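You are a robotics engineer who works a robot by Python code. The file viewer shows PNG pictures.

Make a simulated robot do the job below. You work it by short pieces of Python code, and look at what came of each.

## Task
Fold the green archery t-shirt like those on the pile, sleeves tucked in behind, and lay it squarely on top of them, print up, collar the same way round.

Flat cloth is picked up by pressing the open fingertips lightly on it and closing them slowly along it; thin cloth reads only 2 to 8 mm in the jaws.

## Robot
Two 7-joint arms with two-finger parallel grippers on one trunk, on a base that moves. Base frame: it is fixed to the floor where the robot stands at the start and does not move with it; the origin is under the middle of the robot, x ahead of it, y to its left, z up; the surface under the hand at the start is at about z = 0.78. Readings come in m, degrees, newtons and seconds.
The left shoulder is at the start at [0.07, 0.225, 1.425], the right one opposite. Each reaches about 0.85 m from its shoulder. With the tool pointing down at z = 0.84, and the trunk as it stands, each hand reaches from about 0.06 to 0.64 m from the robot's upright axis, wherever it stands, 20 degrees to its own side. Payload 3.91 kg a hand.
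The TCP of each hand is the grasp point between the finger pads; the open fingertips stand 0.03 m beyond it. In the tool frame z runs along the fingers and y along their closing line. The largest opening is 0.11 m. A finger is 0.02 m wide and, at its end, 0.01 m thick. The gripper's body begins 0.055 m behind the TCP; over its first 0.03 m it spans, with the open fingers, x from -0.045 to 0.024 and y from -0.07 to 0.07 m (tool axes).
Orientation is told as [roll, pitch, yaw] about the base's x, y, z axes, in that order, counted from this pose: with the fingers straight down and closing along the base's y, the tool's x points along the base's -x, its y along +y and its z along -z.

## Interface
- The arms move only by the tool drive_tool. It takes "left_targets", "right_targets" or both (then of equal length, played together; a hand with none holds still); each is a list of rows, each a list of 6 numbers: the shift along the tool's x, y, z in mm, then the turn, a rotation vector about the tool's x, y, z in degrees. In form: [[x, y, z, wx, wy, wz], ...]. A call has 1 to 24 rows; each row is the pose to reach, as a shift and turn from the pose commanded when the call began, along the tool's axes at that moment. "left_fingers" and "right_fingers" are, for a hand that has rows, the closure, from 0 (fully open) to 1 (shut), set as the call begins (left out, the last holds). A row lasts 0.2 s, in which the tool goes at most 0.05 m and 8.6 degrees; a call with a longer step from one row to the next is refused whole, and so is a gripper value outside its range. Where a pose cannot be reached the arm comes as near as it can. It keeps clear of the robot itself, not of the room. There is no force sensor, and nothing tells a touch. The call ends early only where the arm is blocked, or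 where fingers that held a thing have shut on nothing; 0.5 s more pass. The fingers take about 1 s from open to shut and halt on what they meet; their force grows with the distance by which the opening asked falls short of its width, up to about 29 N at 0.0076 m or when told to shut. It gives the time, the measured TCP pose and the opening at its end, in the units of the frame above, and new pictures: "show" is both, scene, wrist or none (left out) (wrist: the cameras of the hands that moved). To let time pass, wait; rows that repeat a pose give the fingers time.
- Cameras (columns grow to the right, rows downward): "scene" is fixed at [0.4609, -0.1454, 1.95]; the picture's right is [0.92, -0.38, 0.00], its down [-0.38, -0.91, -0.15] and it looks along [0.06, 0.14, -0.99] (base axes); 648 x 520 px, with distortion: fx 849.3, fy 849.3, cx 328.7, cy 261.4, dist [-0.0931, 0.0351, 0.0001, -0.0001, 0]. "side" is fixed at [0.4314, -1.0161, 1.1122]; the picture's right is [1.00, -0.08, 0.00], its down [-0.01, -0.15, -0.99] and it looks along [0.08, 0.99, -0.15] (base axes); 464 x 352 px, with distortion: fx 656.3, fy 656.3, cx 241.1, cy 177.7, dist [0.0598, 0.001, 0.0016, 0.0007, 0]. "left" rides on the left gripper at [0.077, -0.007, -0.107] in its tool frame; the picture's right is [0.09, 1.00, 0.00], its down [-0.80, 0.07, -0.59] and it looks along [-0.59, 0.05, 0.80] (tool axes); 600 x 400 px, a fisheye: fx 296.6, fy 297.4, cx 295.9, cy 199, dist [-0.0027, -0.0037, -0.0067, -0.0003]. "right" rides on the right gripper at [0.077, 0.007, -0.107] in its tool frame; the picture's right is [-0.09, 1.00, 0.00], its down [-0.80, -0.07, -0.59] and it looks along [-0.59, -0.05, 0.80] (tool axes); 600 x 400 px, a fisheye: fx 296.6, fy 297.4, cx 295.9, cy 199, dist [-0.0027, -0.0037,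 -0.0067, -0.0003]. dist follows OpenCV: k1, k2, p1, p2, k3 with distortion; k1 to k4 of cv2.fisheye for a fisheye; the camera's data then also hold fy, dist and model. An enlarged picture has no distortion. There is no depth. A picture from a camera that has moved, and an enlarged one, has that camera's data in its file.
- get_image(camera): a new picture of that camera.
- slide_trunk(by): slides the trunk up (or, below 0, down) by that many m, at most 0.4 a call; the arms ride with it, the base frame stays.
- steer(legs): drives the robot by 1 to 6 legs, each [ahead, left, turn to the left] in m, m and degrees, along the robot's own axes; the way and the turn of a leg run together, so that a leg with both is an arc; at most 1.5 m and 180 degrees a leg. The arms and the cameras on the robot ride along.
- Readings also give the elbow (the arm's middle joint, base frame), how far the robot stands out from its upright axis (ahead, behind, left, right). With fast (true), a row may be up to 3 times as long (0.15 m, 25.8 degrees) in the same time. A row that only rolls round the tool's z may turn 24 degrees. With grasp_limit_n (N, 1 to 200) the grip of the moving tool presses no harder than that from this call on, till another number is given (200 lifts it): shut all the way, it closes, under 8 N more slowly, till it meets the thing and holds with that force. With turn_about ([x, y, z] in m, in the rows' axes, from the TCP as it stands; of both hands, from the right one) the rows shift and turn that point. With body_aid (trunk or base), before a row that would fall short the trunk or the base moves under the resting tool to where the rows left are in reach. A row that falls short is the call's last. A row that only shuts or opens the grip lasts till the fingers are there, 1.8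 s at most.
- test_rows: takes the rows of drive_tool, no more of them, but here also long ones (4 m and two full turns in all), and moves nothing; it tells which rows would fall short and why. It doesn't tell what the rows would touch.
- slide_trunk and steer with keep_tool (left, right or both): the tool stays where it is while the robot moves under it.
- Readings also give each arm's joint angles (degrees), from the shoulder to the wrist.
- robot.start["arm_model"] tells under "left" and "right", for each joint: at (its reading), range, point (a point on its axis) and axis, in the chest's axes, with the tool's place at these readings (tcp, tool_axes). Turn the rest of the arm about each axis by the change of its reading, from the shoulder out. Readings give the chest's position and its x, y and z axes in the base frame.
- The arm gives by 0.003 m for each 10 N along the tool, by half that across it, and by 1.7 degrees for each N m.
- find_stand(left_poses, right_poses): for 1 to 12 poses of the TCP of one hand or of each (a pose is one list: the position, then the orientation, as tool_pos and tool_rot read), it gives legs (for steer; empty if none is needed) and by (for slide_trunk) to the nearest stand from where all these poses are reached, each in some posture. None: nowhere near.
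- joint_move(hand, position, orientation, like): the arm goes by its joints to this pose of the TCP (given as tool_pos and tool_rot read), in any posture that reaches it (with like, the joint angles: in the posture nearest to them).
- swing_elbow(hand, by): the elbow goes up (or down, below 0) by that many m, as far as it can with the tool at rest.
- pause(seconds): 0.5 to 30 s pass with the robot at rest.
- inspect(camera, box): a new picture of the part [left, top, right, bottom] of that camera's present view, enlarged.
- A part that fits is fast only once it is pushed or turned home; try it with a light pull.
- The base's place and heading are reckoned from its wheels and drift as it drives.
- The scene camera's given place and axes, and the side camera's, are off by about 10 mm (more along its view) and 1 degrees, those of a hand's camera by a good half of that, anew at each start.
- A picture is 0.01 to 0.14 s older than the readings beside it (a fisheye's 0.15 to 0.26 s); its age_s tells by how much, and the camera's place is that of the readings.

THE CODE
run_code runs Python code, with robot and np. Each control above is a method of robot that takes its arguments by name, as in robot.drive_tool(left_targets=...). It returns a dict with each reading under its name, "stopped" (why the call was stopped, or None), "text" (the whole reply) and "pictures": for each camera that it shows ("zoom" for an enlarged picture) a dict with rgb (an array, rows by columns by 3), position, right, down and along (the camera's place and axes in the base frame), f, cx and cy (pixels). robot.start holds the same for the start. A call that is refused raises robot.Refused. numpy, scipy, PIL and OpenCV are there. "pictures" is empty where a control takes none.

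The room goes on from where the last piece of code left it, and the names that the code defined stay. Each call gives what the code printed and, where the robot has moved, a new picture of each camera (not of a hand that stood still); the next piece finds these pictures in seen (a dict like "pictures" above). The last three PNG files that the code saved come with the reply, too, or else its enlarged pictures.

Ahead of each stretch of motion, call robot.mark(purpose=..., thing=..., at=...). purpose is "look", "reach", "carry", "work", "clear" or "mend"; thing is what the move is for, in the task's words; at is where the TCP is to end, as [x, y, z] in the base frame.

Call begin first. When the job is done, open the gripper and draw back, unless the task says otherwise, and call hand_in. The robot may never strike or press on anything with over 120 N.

Request:
begin()

```text
The code runs in /workdir/runs/start0.
time_s: 0.0
left_tool_pos: [0.483, 0.1458, 0.9911]
left_tool_rot: [0.0, 0.1, -0.1]
left_opening: 0.11
left_joint angles: [8.3, -6.5, -1.0, 92.4, -30.3, -102.4, 31.6]
left_elbow: [0.133, 0.191, 1.133]
right_tool_pos: [0.4762, -0.1999, 1.0769]
right_tool_rot: [0.0, 0.1, 0.0]
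right_opening: 0.11
right_joint angles: [95.4, 41.9, -112.8, 99.3, -70.4, 0.8, 146.8]
right_elbow: [0.305, -0.411, 1.439]
trunk travel left (down, up): [-0.92, 0.02]
robot x, y, heading: [-0.0023, -0.0005, -0.0]
stands out: [0.54, 0.26, 0.28, 0.49]
chest position: [0.0056, -0.001, 1.4247]
chest axes: [[1.0, 0.0, -0.004], [0.0, 1.0, 0.0007], [0.004, -0.0007, 1.0]]
at 0 s; pictures: scene, right, left, side
```

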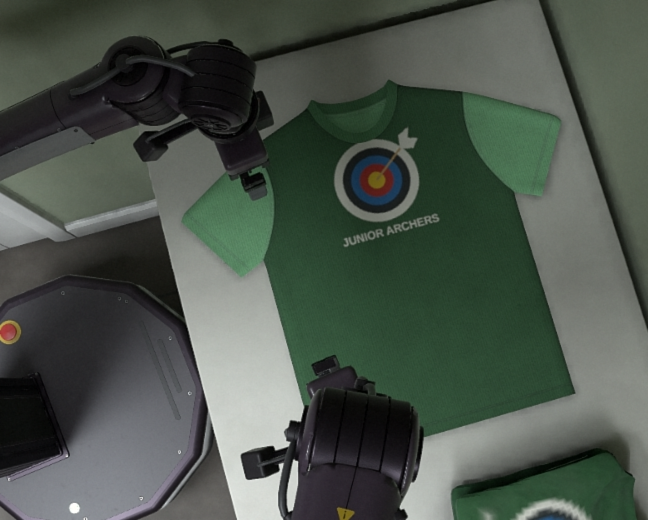

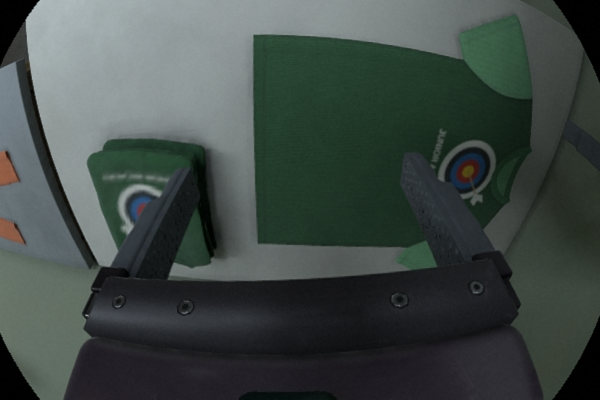

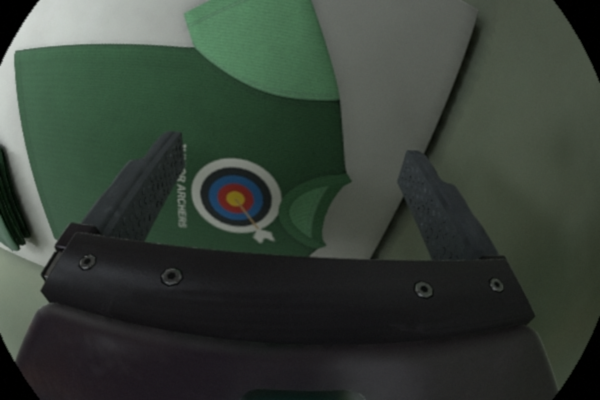

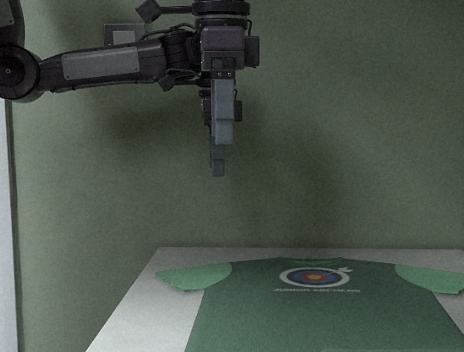

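```python
import numpy as np, cv2, json
from PIL import Image
print(robot.start.keys())
for k,v in robot.start['pictures'].items():
    print(k,{a:(b if a!='rgb' else b.shape) for a,b in v.items()})
print(robot.start['arm_model'])
r=robot.inspect(camera='right',box=[60,110,260,290])
print({a:(b if a!='rgb' else b.shape) for a,b in r['pictures']['zoom'].items()})
r2=robot.inspect(camera='scene',box=[430,400,648,520])
```

```text
dict_keys(['stopped', 'text', 'time_s', 'left_tool_pos', 'left_tool_rot', 'left_opening', 'left_joint angles', 'left_elbow', 'right_tool_pos', 'right_tool_rot', 'right_opening', 'right_joint angles', 'right_elbow', 'trunk travel left (down, up)', 'robot x, y, heading', 'stands out', 'chest position', 'chest axes', 'pictures', 'arm_model'])
scene {'position': array([ 0.4609, -0.1454,  1.95  ]), 'right': array([ 0.924 , -0.3825,  0.    ]), 'down': array([-0.3782, -0.9135, -0.1498]), 'along': array([ 0.0573,  0.1384, -0.9887]), 'f': 849.3, 'cx': 328.7, 'cy': 261.4, 'fy': 849.3, 'dist': array([-0.0931,  0.0351,  0.0001, -0.0001,  0.    ]), 'model': 'radial', 'age_s': 0.087, 'rgb': (520, 648, 3)}
right {'position': array([ 0.3992, -0.1933,  1.1841]), 'right': array([0.0869, 0.9962, 0.0019]), 'down': array([ 0.803 , -0.0713,  0.5917]), 'along': array([ 0.5896, -0.0499, -0.8061]), 'f': 296.6, 'cx': 295.9, 'cy': 199.0, 'fy': 297.4, 'dist': array([-0.0027, -0.0037, -0.0067, -0.0003]), 'model': 'fisheye', 'age_s': 0.231, 'rgb': (400, 600, 3)}
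left {'position': array([0.4061, 0.1389, 1.0984]), 'right': array([-0.0882,  0.9961,  0.0024]), 'down': array([0.8028, 0.0697, 0.592 ]), 'along': array([ 0.5897,  0.0541, -0.8058]), 'f': 296.6, 'cx': 295.9, 'cy': 199.0, 'fy': 297.4, 'dist': array([-0.0027, -0.0037, -0.0067, -0.0003]), 'model': 'fisheye', 'age_s': 0.233, 'rgb': (400, 600, 3)}
side {'position': array([ 0.4314, -1.0161,  1.1122]), 'right': array([ 0.997 , -0.0777,  0.    ]), 'down': array([-0.0116, -0.1485, -0.9888]), 'along': array([ 0.0768,  0.9859, -0.1489]), 'f': 656.3, 'cx': 241.1, 'cy': 177.7, 'fy': 656.3, 'dist': array([0.0598, 0.001 , 0.0016, 0.0007, 0.    ]), 'model': 'radial', 'age_s': 0.072, 'rgb': (352, 464, 3)}
{'left': {'at': [8.28, -6.45, -1.02, 92.44, -30.35, -102.41, 31.62], 'range': [[-66.0, 170.0], [-23.0, 147.0], [-147.0, 147.0], [2.0, 144.0], [-84.0, 84.0], [-115.0, 115.0], [-172.0, 172.0]], 'point': [[0.0643, 0.156, 0.0003], [0.0643, 0.226, 0.0003], [0.0776, 0.2159, -0.0881], [0.1282, 0.1918, -0.2915], [0.4117, 0.1859, -0.2564], [0.4739, 0.1474, -0.2398], [0.4743, 0.1473, -0.2948]], 'axis': [[0.0, -1.0, 0.0007], [0.989, 0.0001, 0.148], [-0.1471, 0.1131, 0.9826], [-0.0342, -0.9934, 0.1093], [-0.189, 0.1138, 0.9754], [-0.5254, -0.8509, -0.0026], [-0.0063, 0.0009, 1.0]], 'slides': [False, False, False, False, False, False, False], 'tcp': [0.4751, 0.1472, -0.4298], 'tool_axes': [[-1.0, 0.0013, -0.0063], [0.0014, 1.0, -0.0009], [0.0063, -0.0009, -1.0]]}, 'right': {'at': [95.35, 41.85, -112.76, 99.29, -70.38, 0.79, 146.83], 'range': [[-66.0, 170.0], [-23.0, 147.0], [-147.0, 147.0], [2.0, 144.0], [-84.0, 84.0], [-115.0, 115.0], [-172.0, 172.0]], 'point': [[0.0643, -0.154, 0.0006], [0.0643, -0.224, 0.0006], [0.1311, -0.284, 0.0072], [0.2997, -0.4104, 0.016], [0.4652, -0.1975, -0.0786], [0.4665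, -0.1981, -0.1536], [0.4668, -0.1982, -0.2086]], 'axis': [[0.0, -1.0, 0.0007], [0.0972, -0.0007, -0.9953], [0.7413, -0.6672, 0.0729], [0.1673, 0.2888, 0.9427], [0.8366, -0.5475, 0.0193], [0.5476, 0.8367, 0.0026], [0.0061, -0.0008, -1.0]], 'slides': [False, False, False, False, False, False, False], 'tcp': [0.4676, -0.1983, -0.3436], 'tool_axes': [[-1.0, 0.0005, -0.0061], [0.0005, 1.0, -0.0008], [0.0061, -0.0008, -1.0]]}}
{'position': array([ 0.3992, -0.1933,  1.1841]), 'right': array([0.0869, 0.9962, 0.0019]), 'down': array([ 0.803 , -0.0713,  0.5917]), 'along': array([ 0.5896, -0.0499, -0.8061]), 'f': 626.4, 'cx': 675.9, 'cy': 296.6, 'age_s': 0.231, 'rgb': (600, 600, 3)}
at 0 s; pictures: 002_zoom.png, 003_zoom.png
```

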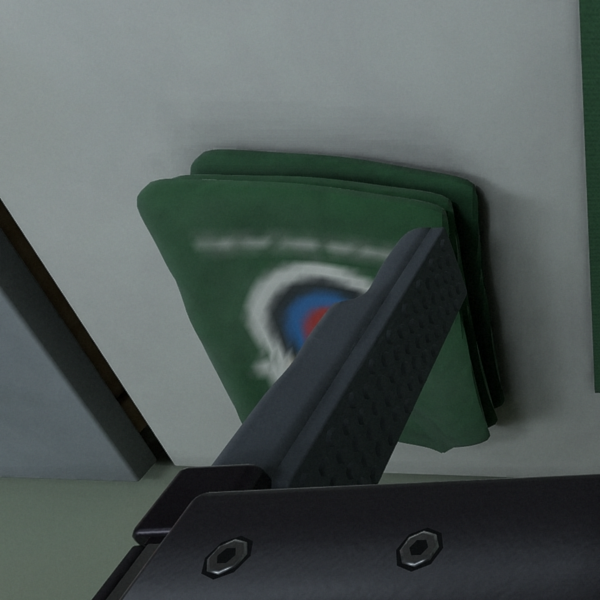

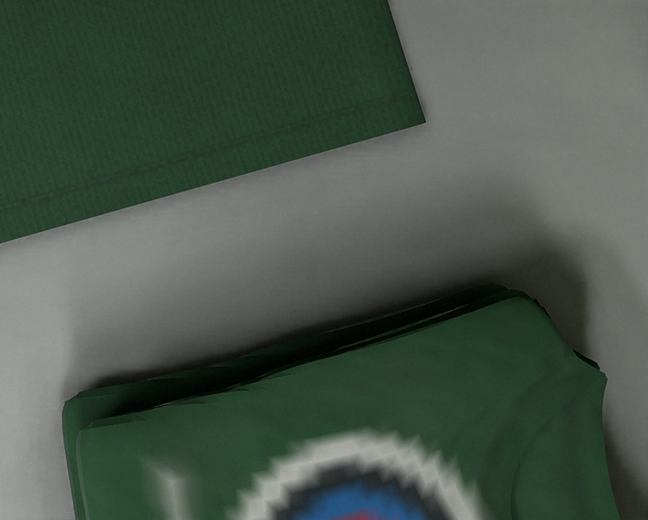

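```python
from PIL import ImageDraw
def proj(cam,P):
    P=np.asarray(P,float); sh=P.shape[:-1]; P=P.reshape(-1,3)
    d=P-np.array(cam['position'])
    X=d@np.array(cam['right']);Y=d@np.array(cam['down']);Z=d@np.array(cam['along'])
    f=cam['f'];fy=cam.get('fy',f);m=cam.get('model')
    if m=='fisheye':
        r=np.hypot(X,Y);th=np.arctan2(r,Z);k=cam['dist']
        td=th*(1+k[0]*th**2+k[1]*th**4+k[2]*th**6+k[3]*th**8)
        u=X/np.maximum(r,1e-9)*td;v=Y/np.maximum(r,1e-9)*td
        bad=th>1.35
    else:
        x=X/Z;y=Y/Z;bad=Z<=0
        if m=='radial':
            k1,k2,p1,p2,k3=cam['dist'];r2=x*x+y*y
            s=1+k1*r2+k2*r2**2+k3*r2**3
            u=x*s+2*p1*x*y+p2*(r2+2*x*x);v=y*s+p1*(r2+2*y*y)+2*p2*x*y
        else:u,v=x,y
    o=np.stack([f*u+cam['cx'],fy*v+cam['cy']],-1);o[bad]=-1e4
    return o.reshape(sh+(2,))
def ray(cam,uv):
    f=cam['f'];fy=cam.get('fy',f);m=cam.get('model')
    K=np.array([[f,0,cam['cx']],[0,fy,cam['cy']],[0,0,1.]])
    p=np.array(uv,float).reshape(1,1,2)
    if m=='fisheye': q=cv2.fisheye.undistortPoints(p,K,np.array(cam['dist'],float))[0,0]
    elif m=='radial': q=cv2.undistortPoints(p,K,np.array(cam['dist'],float))[0,0]
    else: q=[(uv[0]-cam['cx'])/f,(uv[1]-cam['cy'])/fy]
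    d=q[0]*np.array(cam['right'])+q[1]*np.array(cam['down'])+np.array(cam['along'])
    return np.array(cam['position']),d/np.linalg.norm(d)
def bp(cam,uv,z=0.78):
    o,d=ray(cam,uv);return o+d*(z-o[2])/d[2]
def tri(rays):
    A=np.zeros((3,3));b=np.zeros(3)
    for o,d in rays:
        M=np.eye(3)-np.outer(d,d);A+=M;b+=M@o
    p=np.linalg.solve(A,b)
    return p,[np.linalg.norm((np.eye(3)-np.outer(d,d))@(p-o)) for o,d in rays]
def ortho(cam,z=0.78,xr=(0.2,1.0),yr=(-0.8,0.45),s=0.001,grid=0.05,gain=1.4,name=None):
    xs=np.arange(xr[1],xr[0],-s);ys=np.arange(yr[1],yr[0],-s)
    X,Y=np.meshgrid(xs,ys,indexing='ij')
    uv=proj(cam,np.stack([X,Y,np.full_like(X,z)],-1)).astype(np.float32)
    im=cv2.remap(np.ascontiguousarray(cam['rgb']),uv[...,0],uv[...,1],cv2.INTER_CUBIC)
    im=np.clip(im*gain,0,255).astype(np.uint8)
    I=Image.fromarray(im);D=ImageDraw.Draw(I,'RGBA')
    if grid:
        for x in np.arange(np.ceil(xr[0]/grid)*grid,xr[1],grid):
            r=(xr[1]-x)/s;D.line([(0,r),(I.width,r)],fill=(255,255,0,60));D.text((2,r-10),f'{x:.2f}',fill=(255,255,0,255))
        for y in np.arange(np.ceil(yr[0]/grid)*grid,yr[1],grid):
            c=(yr[1]-y)/s;D.line([(c,0),(c,I.height)],fill=(255,255,0,60));D.text((c+2,2),f'{y:.2f}',fill=(255,255,0,255))
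    if name:I.save(name)
    return I
P0=robot.start['pictures']
for c in ['scene','right','left']: ortho(P0[c],name=f'o_{c}.png')
```

```text
at 0 s; pictures: o_scene.png, o_right.png, o_left.png
```

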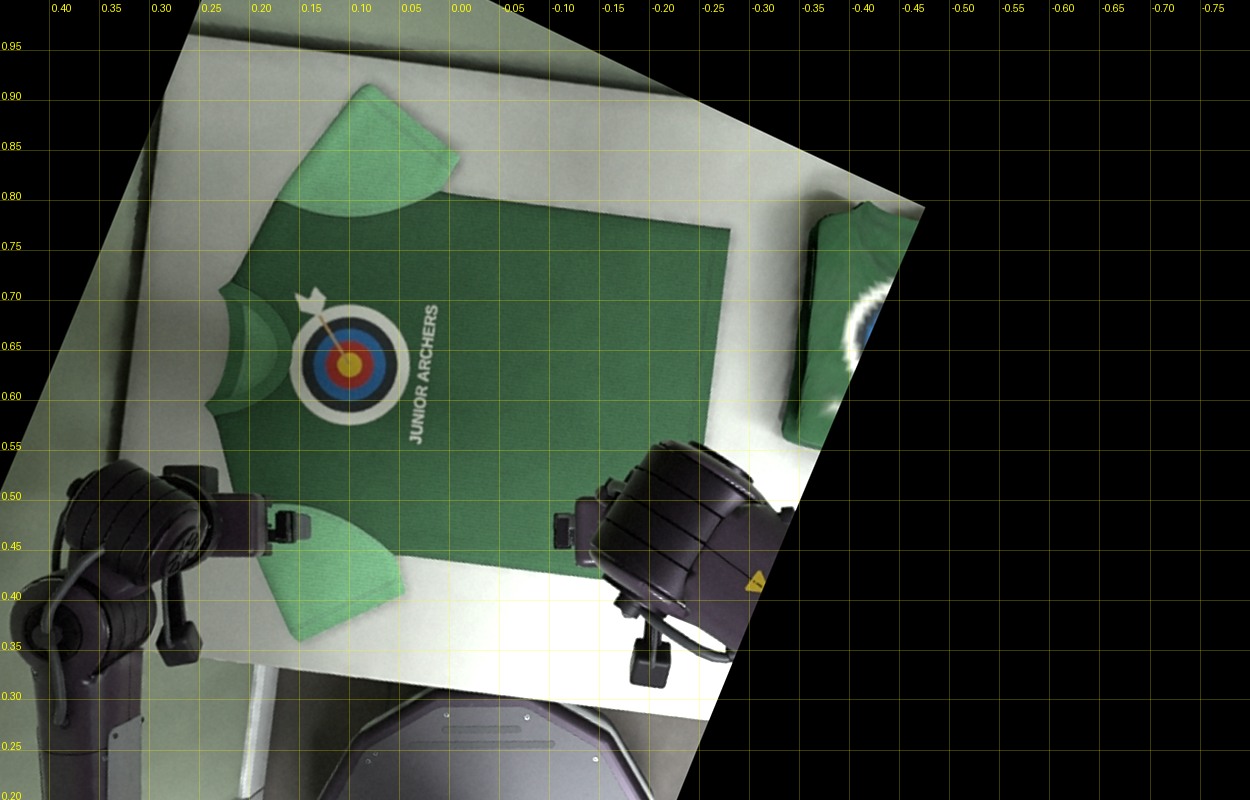

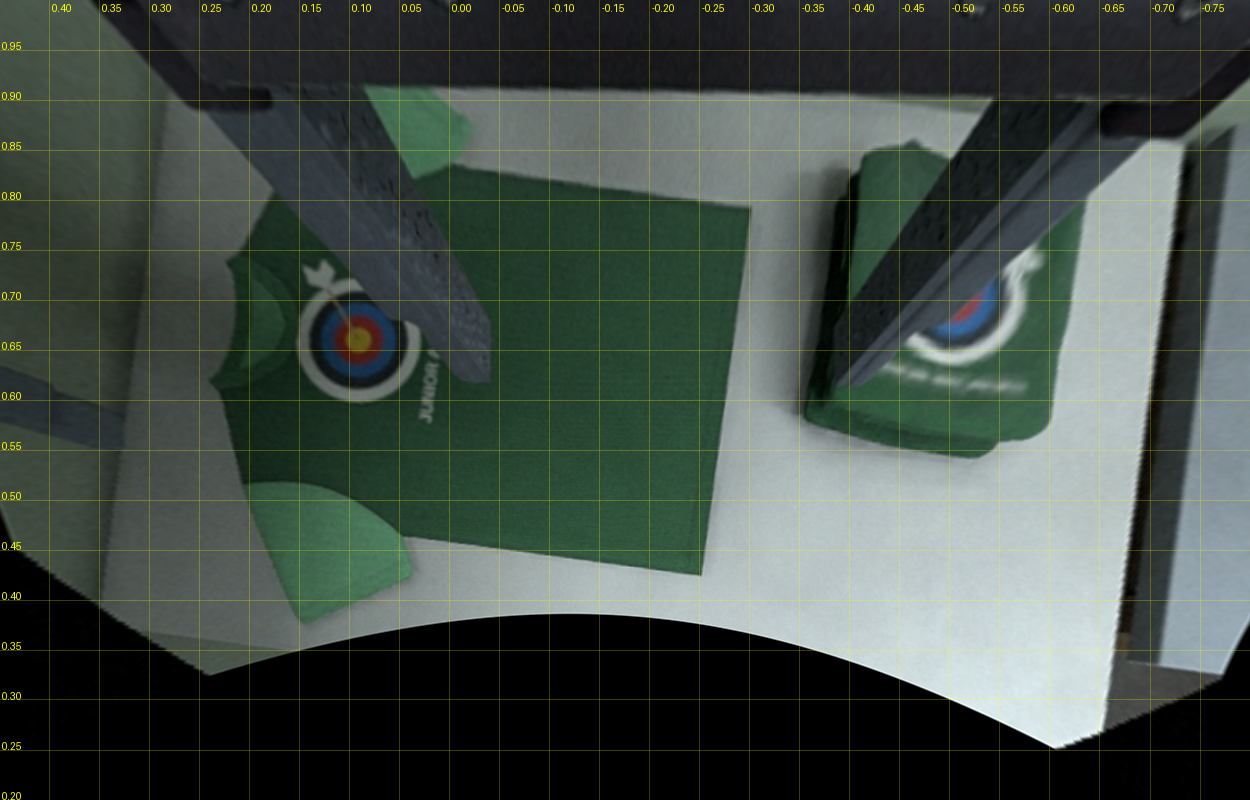

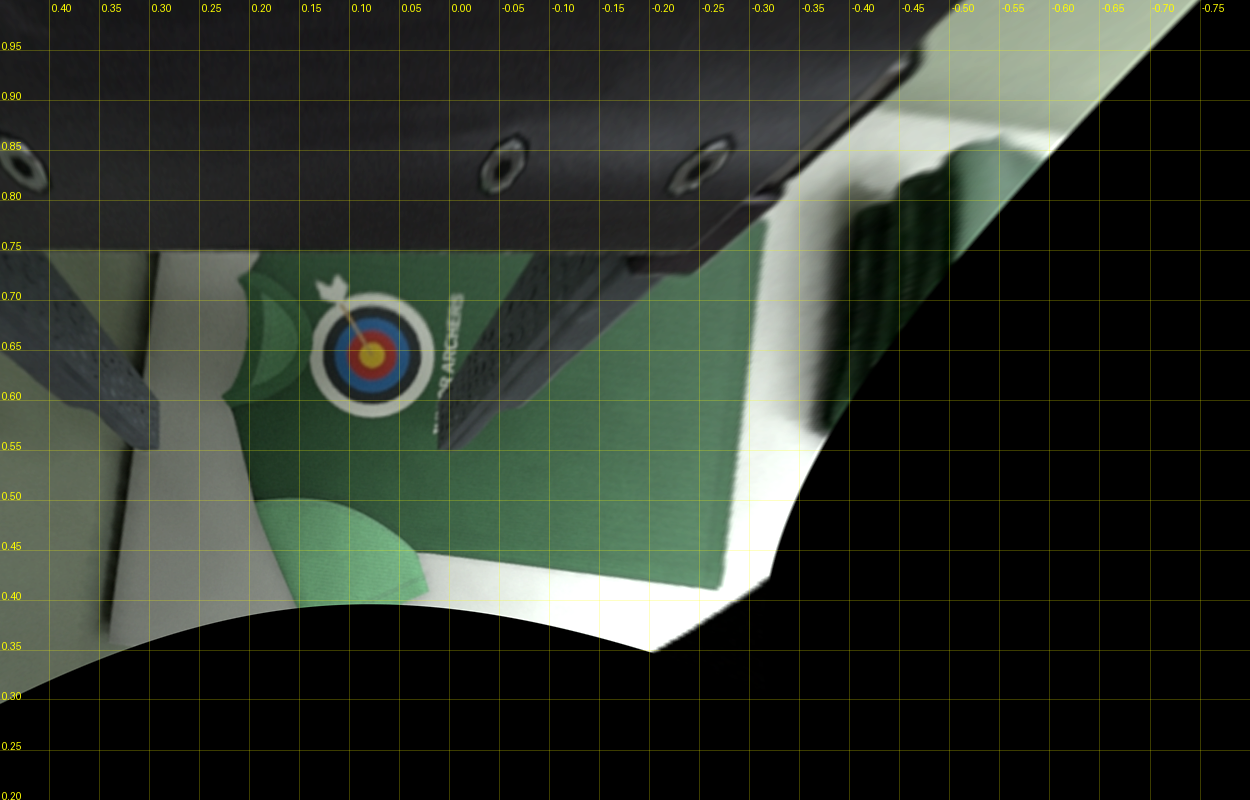

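```python
Z={}
def zoom(cam,box,name=None,gain=1.0):
    z=robot.inspect(camera=cam,box=box)['pictures']['zoom']
    if name:
        Z[name]=z
        Image.fromarray(np.clip(z['rgb']*gain,0,255).astype(np.uint8)).save(name+'.png')
    return z
zoom('left',[0,110,100,270],'l_pile',3.0)
zoom('right',[150,125,240,280],'r_pile',2.5)
zoom('side',[100,220,464,352],'s_all',1.5)
```

```text
at 0 s; pictures: l_pile.png, r_pile.png, s_all.png
```

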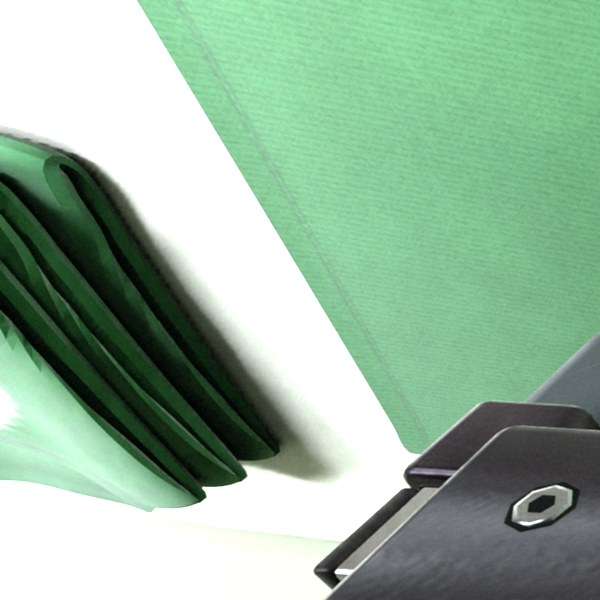

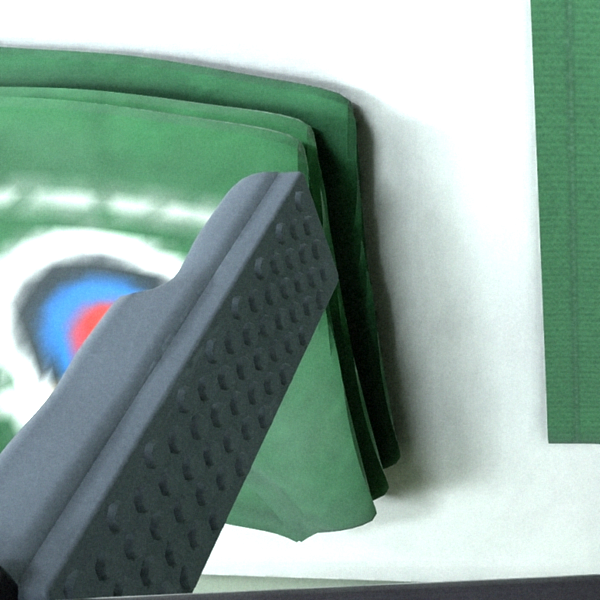

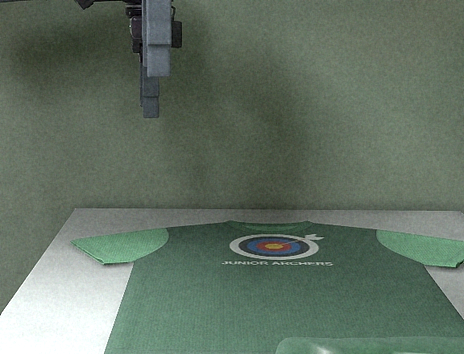

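```python
zoom('left',[260,150,370,260],'l_col',2.5)
zoom('side',[145,245,245,320],'s_slv',1.6)
zoom('scene',[290,60,420,165],'c_col',1.8)
```

```text
at 0 s; pictures: l_col.png, s_slv.png, c_col.png
```

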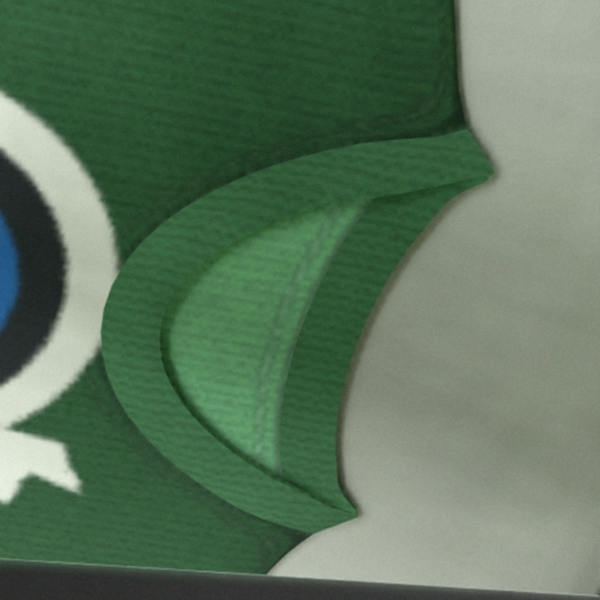

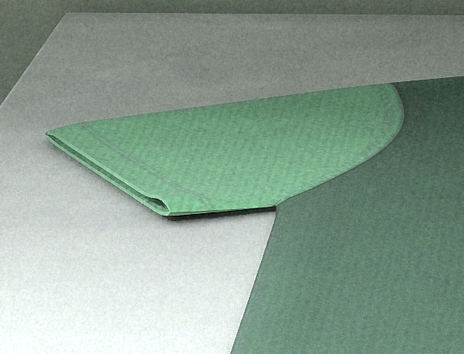

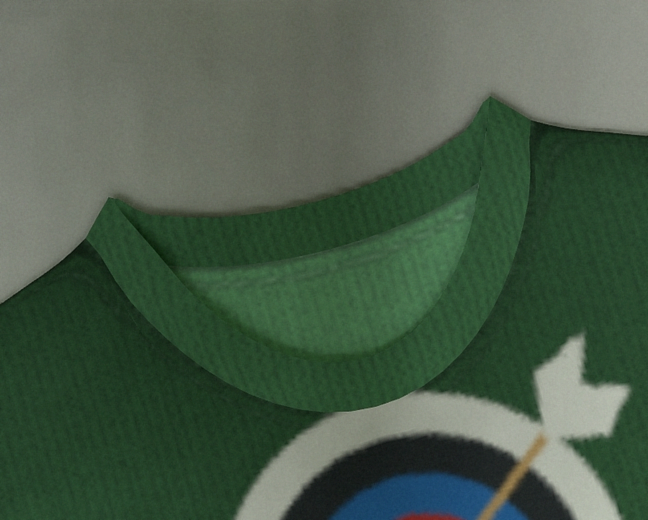

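```python
feat={'bull':(0.636,0.100),'hemF':(0.771,-0.281),'hemN':(0.41,-0.238),'pitN':(0.445,0.055),'pitF':(0.809,0.008),'slvN':(0.359,0.15),'slvF':(0.916,0.08),'colN':(0.596,0.244),'colF':(0.71,0.231)}
off={'scene':(0,0),'right':(0.02,-0.012),'left':(0.005,-0.022),'side':(0,0)}
def zoom_at(camname,cam,P,half):
    uv=proj(cam,P);h,w=cam['rgb'].shape[:2]
    if not(3<uv[0]<w-3 and 3<uv[1]<h-3):return None
    b=[int(max(0,uv[0]-half)),int(max(0,uv[1]-half)),int(min(w,uv[0]+half)),int(min(h,uv[1]+half))]
    return robot.inspect(camera=camname,box=b)['pictures']['zoom']
FZ={};tiles=[]
for c in ['scene','right','left']:
    row=[]
    for k,(x,y) in feat.items():
        x+=off[c][0];y+=off[c][1]
        z=zoom_at(c,P0[c],[x,y,0.78],45)
        if z is None: row.append(np.zeros((200,200,3),np.uint8));continue
        FZ[c,k]=(z,x,y)
        row.append(np.array(ortho(z,xr=(x-0.025,x+0.025),yr=(y-0.025,y+0.025),s=0.00025,grid=0,gain=1.5))[:200,:200])
    tiles.append(np.hstack(row))
T=Image.fromarray(np.vstack(tiles));D=ImageDraw.Draw(T,'RGBA')
for i in range(0,1800,50):D.line([(i,0),(i,600)],fill=(255,0,0,200 if i%200==0 else 50))
for i in range(0,600,50):D.line([(0,i),(1800,i)],fill=(255,0,0,200 if i%200==0 else 50))
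T.save('tiles.png')
```

```text
at 0 s; pictures: tiles.png
```

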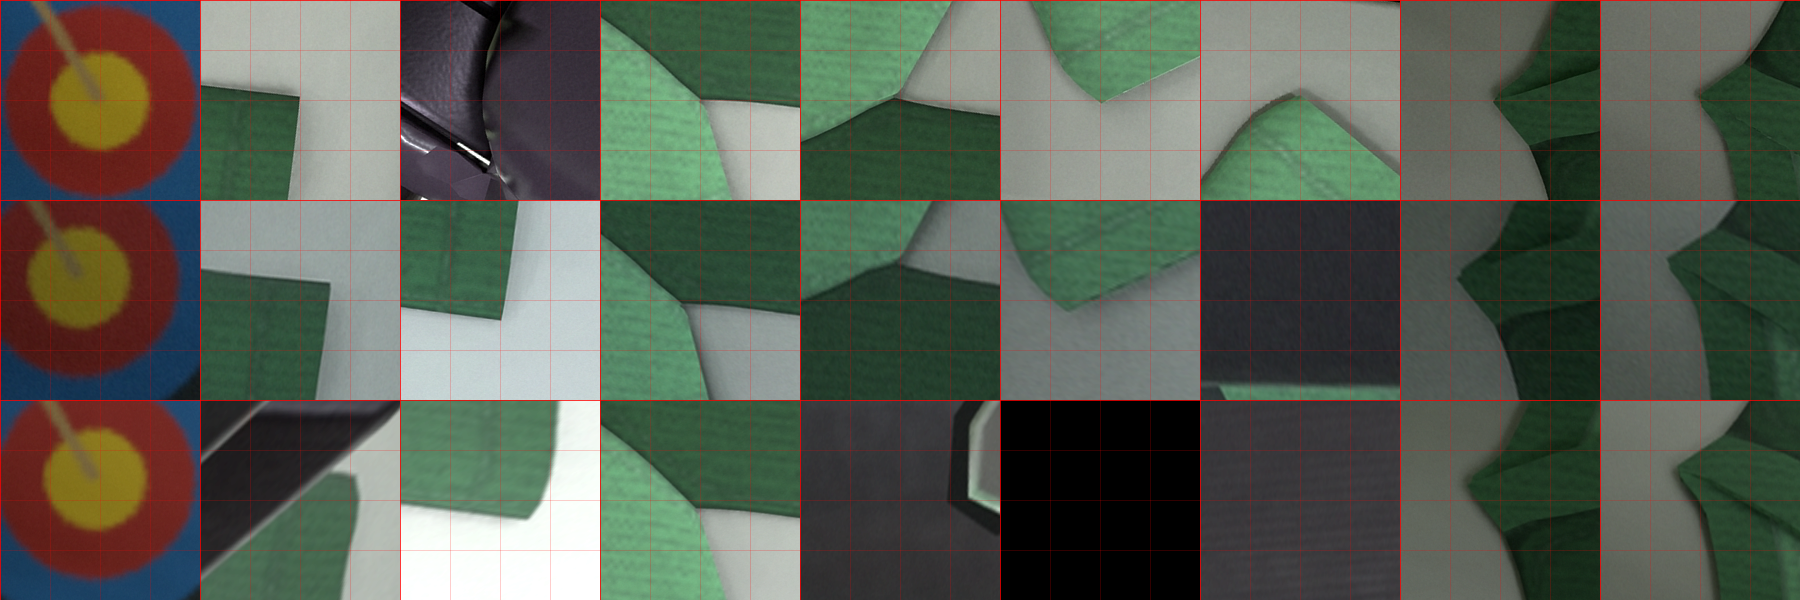

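```python
picks={'scene':{'bull':(100,101),'hemF':(100,97),'pitN':(103,101),'pitF':(97,96),'slvN':(102,102),'slvF':(100,95),'colN':(94,100),'colF':(98,95)},
'right':{'bull':(79,77),'hemF':(130,83),'hemN':(101,120),'pitN':(84,105),'pitF':(98,63),'slvN':(68,110),'colN':(59,79),'colF':(68,60)},
'left':{'bull':(96,79),'hemN':(128,118),'pitN':(96,108),'colN':(67,84),'colF':(78,68)}}
OBS=[]
for c in picks:
    for k,(u,v) in picks[c].items():
        z,x,y=FZ[c,k];P=np.array([x+0.025-v*0.00025,y+0.025-u*0.00025,0.78])
        OBS.append((c,k,proj(P0[c],P)))
zoom('side',[270,245,370,320],'s_b',1.6)
zoom('side',[170,110,270,185],'s_f',2.2)
zoom('scene',[215,140,295,205],'c_f',2.5)
```

```text
at 0 s; pictures: s_b.png, s_f.png, c_f.png
```

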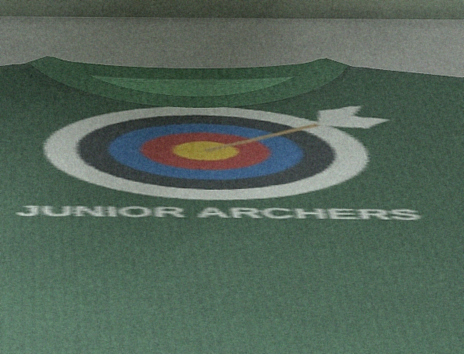

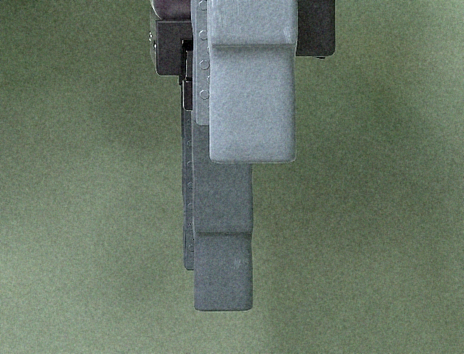

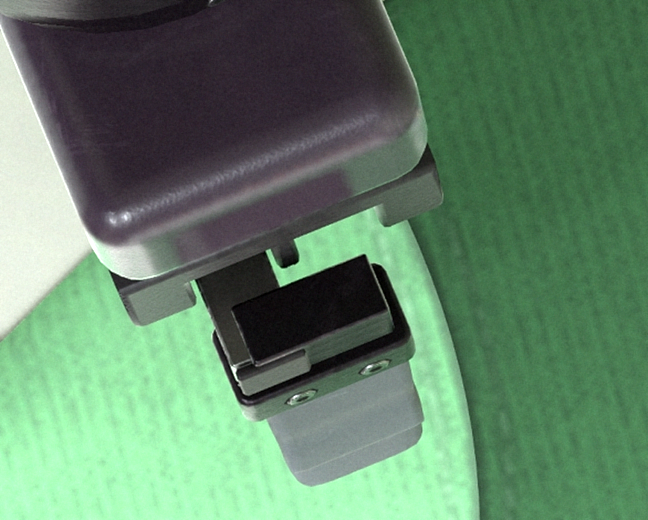

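```python
from scipy.spatial.transform import Rotation as Rot
R0=np.diag([-1.,1,-1])
def Rof(rot): return Rot.from_euler('xyz',rot,degrees=True).as_matrix()@R0
def rotof(R): return Rot.from_matrix(R@R0.T).as_euler('xyz',degrees=True)
S0=robot.start
ims=[]
for h in ['left','right']:
    p=np.array(S0[h+'_tool_pos']);R=Rof(S0[h+'_tool_rot'])
    row=[]
    for s in (-1,1):
        z=zoom_at(h,P0[h],p+R@[0,s*0.055,0.02],40);Z[h,s]=z
        I=Image.fromarray(np.clip(z['rgb']*2.0,0,255).astype(np.uint8));D=ImageDraw.Draw(I)
        for q in [(0.01,s*0.055,0.03),(-0.01,s*0.055,0.03),(0.01,s*0.065,0.03),(0.01,s*0.055,0.0)]:
            u=proj(z,p+R@q);D.ellipse([u[0]-3,u[1]-3,u[0]+3,u[1]+3],outline=(255,0,0));print(h,s,q,u.round(1))
        row.append(np.array(I))
    ims.append(np.hstack(row))
Image.fromarray(np.vstack(ims)).save('tips.png')
```

```text
left -1 (0.01, -0.055, 0.03) [345.5 147.5]
left -1 (-0.01, -0.055, 0.03) [375.  362.7]
left -1 (0.01, -0.065, 0.03) [217.4 137.1]
left -1 (0.01, -0.055, 0.0) [213.4 338.4]
left 1 (0.01, 0.055, 0.03) [283.  139.7]
left 1 (-0.01, 0.055, 0.03) [213.  345.1]
left 1 (0.01, 0.065, 0.03) [403.7 149.6]
left 1 (0.01, 0.055, 0.0) [412.5 348.2]
right -1 (0.01, -0.055, 0.03) [324.1 142.8]
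right -1 (-0.01, -0.055, 0.03) [393.6 347.4]
right -1 (0.01, -0.065, 0.03) [203.6 152.6]
right -1 (0.01, -0.055, 0.0) [195.8 350.8]
right 1 (0.01, 0.055, 0.03) [255.2 142.4]
right 1 (-0.01, 0.055, 0.03) [225.3 357.8]
right 1 (0.01, 0.065, 0.03) [383.1 132.1]
right 1 (0.01, 0.055, 0.0) [388.2 333.9]
at 0 s; pictures: tips.png
```

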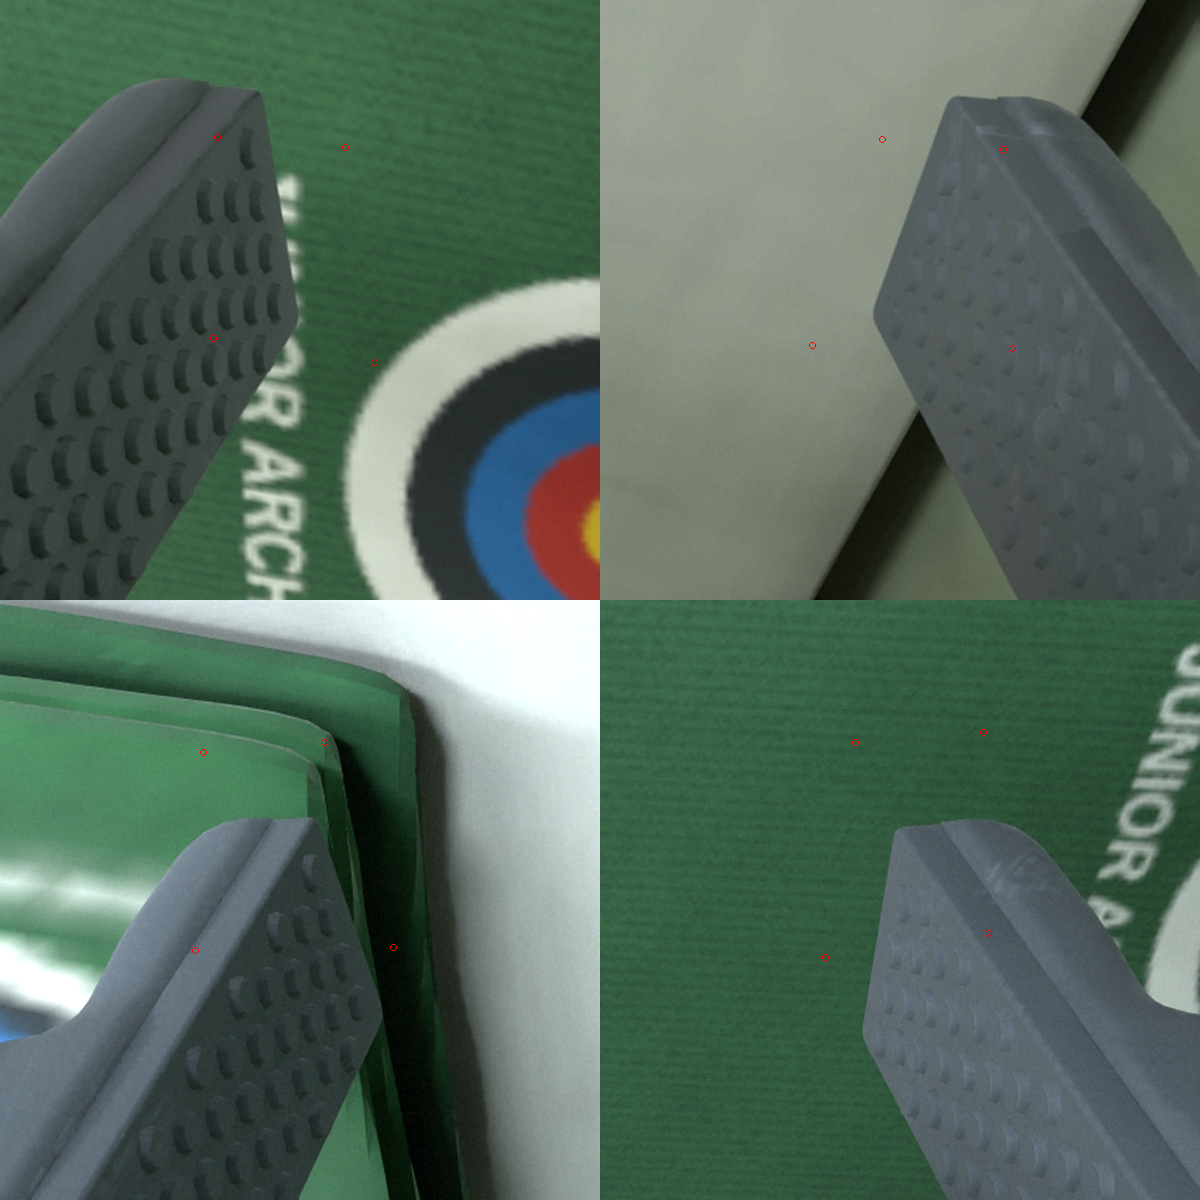

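```python
from scipy.optimize import least_squares
def z2full(z,cam,uv):
    o,d=ray(z,uv);return proj(cam,o+d)
for k,zn,uv in [('bull','s_b',(205,151)),('colN','s_b',(48,57)),('colF','s_b',(325,59)),('pitN','s_slv',(276,206)),('slvN','s_slv',(47,133))]:
    OBS.append(('side',k,z2full(Z[zn],P0['side'],uv)))
pL=np.array(S0['left_tool_pos']);RL=Rof(S0['left_tool_rot']);pR=np.array(S0['right_tool_pos']);RR=Rof(S0['right_tool_rot'])
FIX=[('side',pR+RR@[0,-0.062,0.03],z2full(Z['s_f'],P0['side'],(252,162)),0.6),('side',pL+RL@[0,-0.062,0.03],z2full(Z['s_f'],P0['side'],(223,310)),0.6),
('scene',pL+RL@[0,-0.065,0.027],z2full(Z['c_f'],P0['scene'],(366,467)),1.2)]
TIP=[('left',-1,1,(261,91)),('left',-1,-1,(299,318)),('left',1,1,(350,96)),('left',1,-1,(272,317)),('right',-1,1,(317,218)),('right',-1,-1,(382,420)),('right',1,1,(296,228)),('right',1,-1,(262,437))]
TIP=[(h,s,t,z2full(Z[h,s],P0[h],uv)) for h,s,t,uv in TIP]
def corr(cam,e):
    M=np.array([cam['right'],cam['down'],cam['along']]).T
    M2=M@Rot.from_rotvec(np.radians(e[3:])).as_matrix()
    c=dict(cam);c['position']=np.array(cam['position'])+M@(np.array(e[:3])*1e-3);c['right'],c['down'],c['along']=M2.T
    return c
cn=['scene','side','left','right'];fk=list(feat)
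def unpack(v):
    E={c:v[6*i:6*i+6] for i,c in enumerate(cn)};zt=v[24];g=v[25:28];pts={k:v[28+3*i:31+3*i] for i,k in enumerate(fk)}
    return E,zt,g,pts
def res(v):
    E,zt,g,pts=unpack(v);C={c:corr(P0[c],E[c]) for c in cn};r=[]
    for c,k,uv in OBS:r+=list((proj(C[c],pts[k])-uv)/0.35)
    for c,P,uv,sg in FIX:r+=list((proj(C[c],P)-uv)/sg)
    for h,s,t,uv in TIP:
        p,R=(pL,RL) if h=='left' else (pR,RR)
        r+=list((proj(C[h],p+R@[t*g[0],s*g[1],g[2]])-uv)/0.5)
    for c in cn:
        sp,sr=([7,7,15],0.8) if c in('scene','side') else ([4,4,8],0.5)
        r+=list(E[c][:3]/np.array(sp))+list(E[c][3:]/sr)
    r+=[(zt-0.783)/0.01,(g[0]-0.0102)/0.0005,(g[1]-0.055)/0.0004,(g[2]-0.03)/0.001]
    for k in fk:r.append((pts[k][2]-zt)/0.0012)
    return np.array(r)
v0=np.r_[np.zeros(24),0.783,0.01,0.055,0.03,np.concatenate([[*feat[k],0.783] for k in fk])]
sol=least_squares(res,v0,x_scale='jac');E,zt,g,pts=unpack(sol.x)
cov=np.linalg.inv(sol.jac.T@sol.jac);sd=np.sqrt(np.diag(cov))
np.set_printoptions(precision=4,suppress=True,linewidth=160)
print(sol.cost,zt,sd[24],g);print(E);
for k in fk:print(k,pts[k])
print(sd[28:31]);print(sol.fun.round(1))
```

```text
9.790414399498957 0.7813476633095051 0.001460637981669317 [0.0096 0.0553 0.0294]
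{'scene': array([ 3.5248, -1.0669, -1.296 , -0.5336,  0.6623,  0.2833]), 'side': array([ 5.013 , -4.7629,  6.2039,  0.3621, -0.0116,  0.2184]), 'left': array([ 0.7906,  0.958 , 13.9256, -0.3188, -0.0895, -0.1047]), 'right': array([-0.6776, -6.0872,  4.3531,  0.1699, -0.1221, -0.4759])}
bull [0.648  0.0826 0.7826]
hemF [ 0.7828 -0.2989  0.7815]
hemN [ 0.4211 -0.2519  0.7812]
pitN [0.4572 0.0387 0.7808]
pitF [ 0.8221 -0.009   0.7809]
slvN [0.3716 0.1337 0.7818]
slvF [0.9298 0.0616 0.7813]
colN [0.6091 0.2282 0.7809]
colF [0.7239 0.2135 0.781 ]
[0.0012 0.0008 0.0015]
[ 0.6  0.2  0.1 -0.1  0.3 -0.2 -0.1  0.2 -0.2 -0.   0.  -0.  -0.2 -0.3 -0.2  0.3 -0.2 -0.5 -0.1 -0.1  0.1  0.2  0.   0.   0.2  0.3 -0.1  0.1  0.   0.2  0.
 -0.1  0.5  0.1 -0.2 -0.2 -0.1 -0.3 -0.3  0.   0.2  0.4 -0.2  0.1 -0.1 -0.1  0.2  0.   0.  -0.2  0.1  0.2  0.3 -0.1 -0.2  0.  -0.3 -0.3  0.2 -0.7  0.2  1.
  0.   0.  -0.4 -0.3 -0.5  0.5  0.4 -0.6  0.1  0.   0.1 -0.1  0.5 -0.2 -0.1 -0.7  0.8  0.4  0.7 -0.7  0.4  0.5 -0.   0.3  0.2  0.2  1.7 -0.6 -0.2 -0.2 -0.2
 -1.5  0.5  0.3 -0.2 -1.  -0.2 -1.1  0.7 -0.6  1.1  0.1 -0.1 -0.4 -0.3  0.4  0.  -0.4 -0.3]
at 0 s; pictures: none, as the robot has not moved
```

```python
def cc(name,cam): return corr(cam,E[name])
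zs=zoom('scene',[430,400,648,520],'c_pile',1.5)
zr=zoom('right',[70,120,240,285],'r_pile2',2.0)
zz=zoom('side',[300,300,464,352],'s_pile',1.5)
```

```text
at 0 s; pictures: c_pile.png, r_pile2.png, s_pile.png
```

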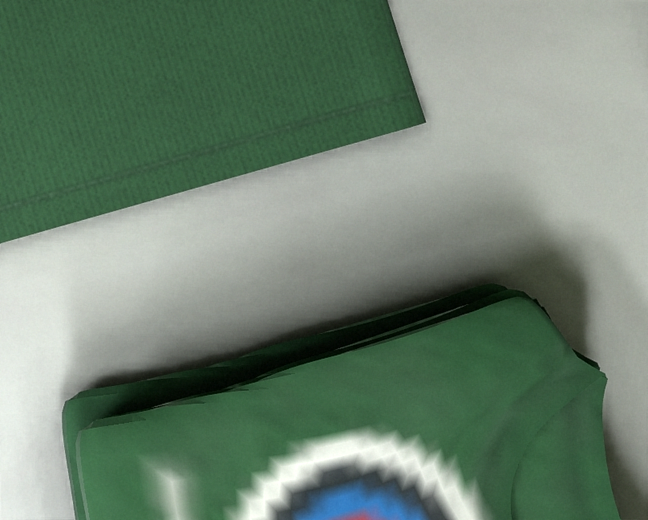

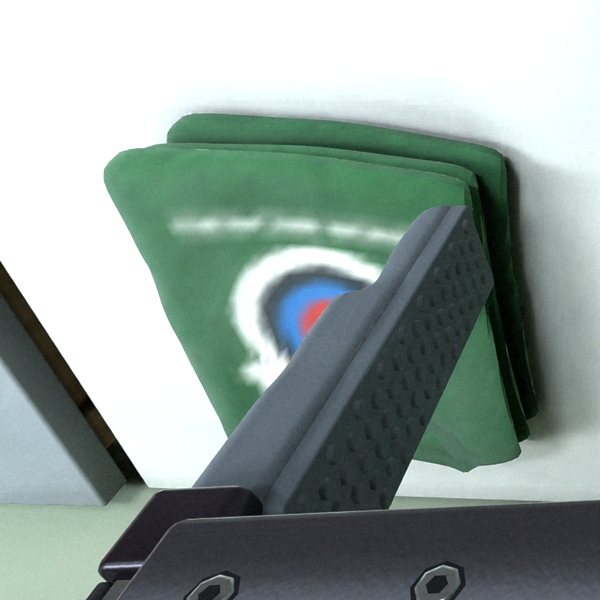

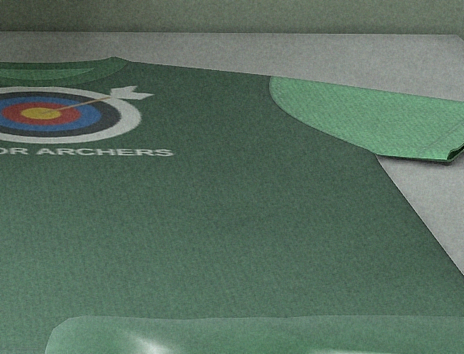

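```python
c1=cc('scene',Z['c_pile']);c2=cc('right',Z['r_pile2']);c3=cc('side',Z['s_pile']);c4=cc('left',Z['l_pile'])
print('collar pt',tri([ray(c1,(606,376)),ray(c2,(466,472))]))
print('far-left top',tri([ray(c1,(528,297)),ray(c2,(521,455)),ray(c4,(205,498))]))
print('near-left top',tri([ray(c1,(80,432)),ray(c2,(466,186)),ray(c3,(62,320))]))
print('near-left bottom',tri([ray(c1,(65,403)),ray(c2,(503,155))]))
print('far-left bottom',tri([ray(c1,(500,285)),ray(c2,(538,414))]))
for zz_ in (0.83,0.84):
  print(zz_,[bp(c2,u,zz_) for u in [(104,165),(120,150),(165,320),(227,430),(300,152),(322,322)]])
ortho(cc('right',P0['right']),z=0.838,xr=(0.4,0.95),yr=(-0.75,-0.25),s=0.0007,name='o1.png',gain=1.8)
ortho(cc('scene',P0['scene']),z=0.781,xr=(0.25,1.0),yr=(-0.55,0.4),s=0.0008,name='o2.png')
print(robot.find_stand(left_poses=[[0.76,0.19,0.808,0,0,0]],right_poses=[[0.70,-0.27,0.808,0,0,0]])['text'])
print(robot.find_stand(left_poses=[[0.76,0.19,0.808,0,0,83]],right_poses=[[0.70,-0.27,0.808,0,0,-97]])['text'])
print(robot.find_stand(left_poses=[[0.80,-0.4,0.87,0,0,0]],right_poses=[[0.78,-0.58,0.87,0,0,0]])['text'])
```

```text
collar pt (array([ 0.7969, -0.4254,  0.8284]), [np.float64(0.0003239135874182609), np.float64(0.000323913587418206)])
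far-left top (array([ 0.7792, -0.3804,  0.8298]), [np.float64(0.0001865258233036048), np.float64(0.0011342869078704596), np.float64(0.001024121689907068)])
near-left top (array([ 0.5703, -0.354 ,  0.8356]), [np.float64(0.0013997518742494294), np.float64(0.001657552367394215), np.float64(0.0025933516282885673)])
near-left bottom (array([ 0.5726, -0.3474,  0.7912]), [np.float64(0.001092453983816716), np.float64(0.0010924539838167498)])
far-left bottom (array([ 0.7805, -0.378 ,  0.791 ]), [np.float64(0.0006366602791189728), np.float64(0.0006366602791191195)])
0.83 [array([ 0.5446, -0.5396,  0.83  ]), array([ 0.5371, -0.5264,  0.83  ]), array([ 0.646 , -0.5635,  0.83  ]), array([ 0.7408, -0.5729,  0.83  ]), array([ 0.5455, -0.4346,  0.83  ]), array([ 0.6548, -0.4697,  0.83  ])]
0.84 [array([ 0.5403, -0.5296,  0.84  ]), array([ 0.533 , -0.5168,  0.84  ]), array([ 0.6388, -0.5529,  0.84  ]), array([ 0.7308, -0.562 ,  0.84  ]), array([ 0.5412, -0.4277,  0.84  ]), array([ 0.6474, -0.4617,  0.84  ])]
legs: [[0.225, 0.0, 0.0]]
by: -0.2
legs: [[0.225, 0.0, 0.0]]
by: -0.2
legs: [[0.3, -0.225, 0.0], [0.0, 0.0, -15.0]]
by: -0.3
at 0 s; pictures: scene, side, o1.png, o2.png
```

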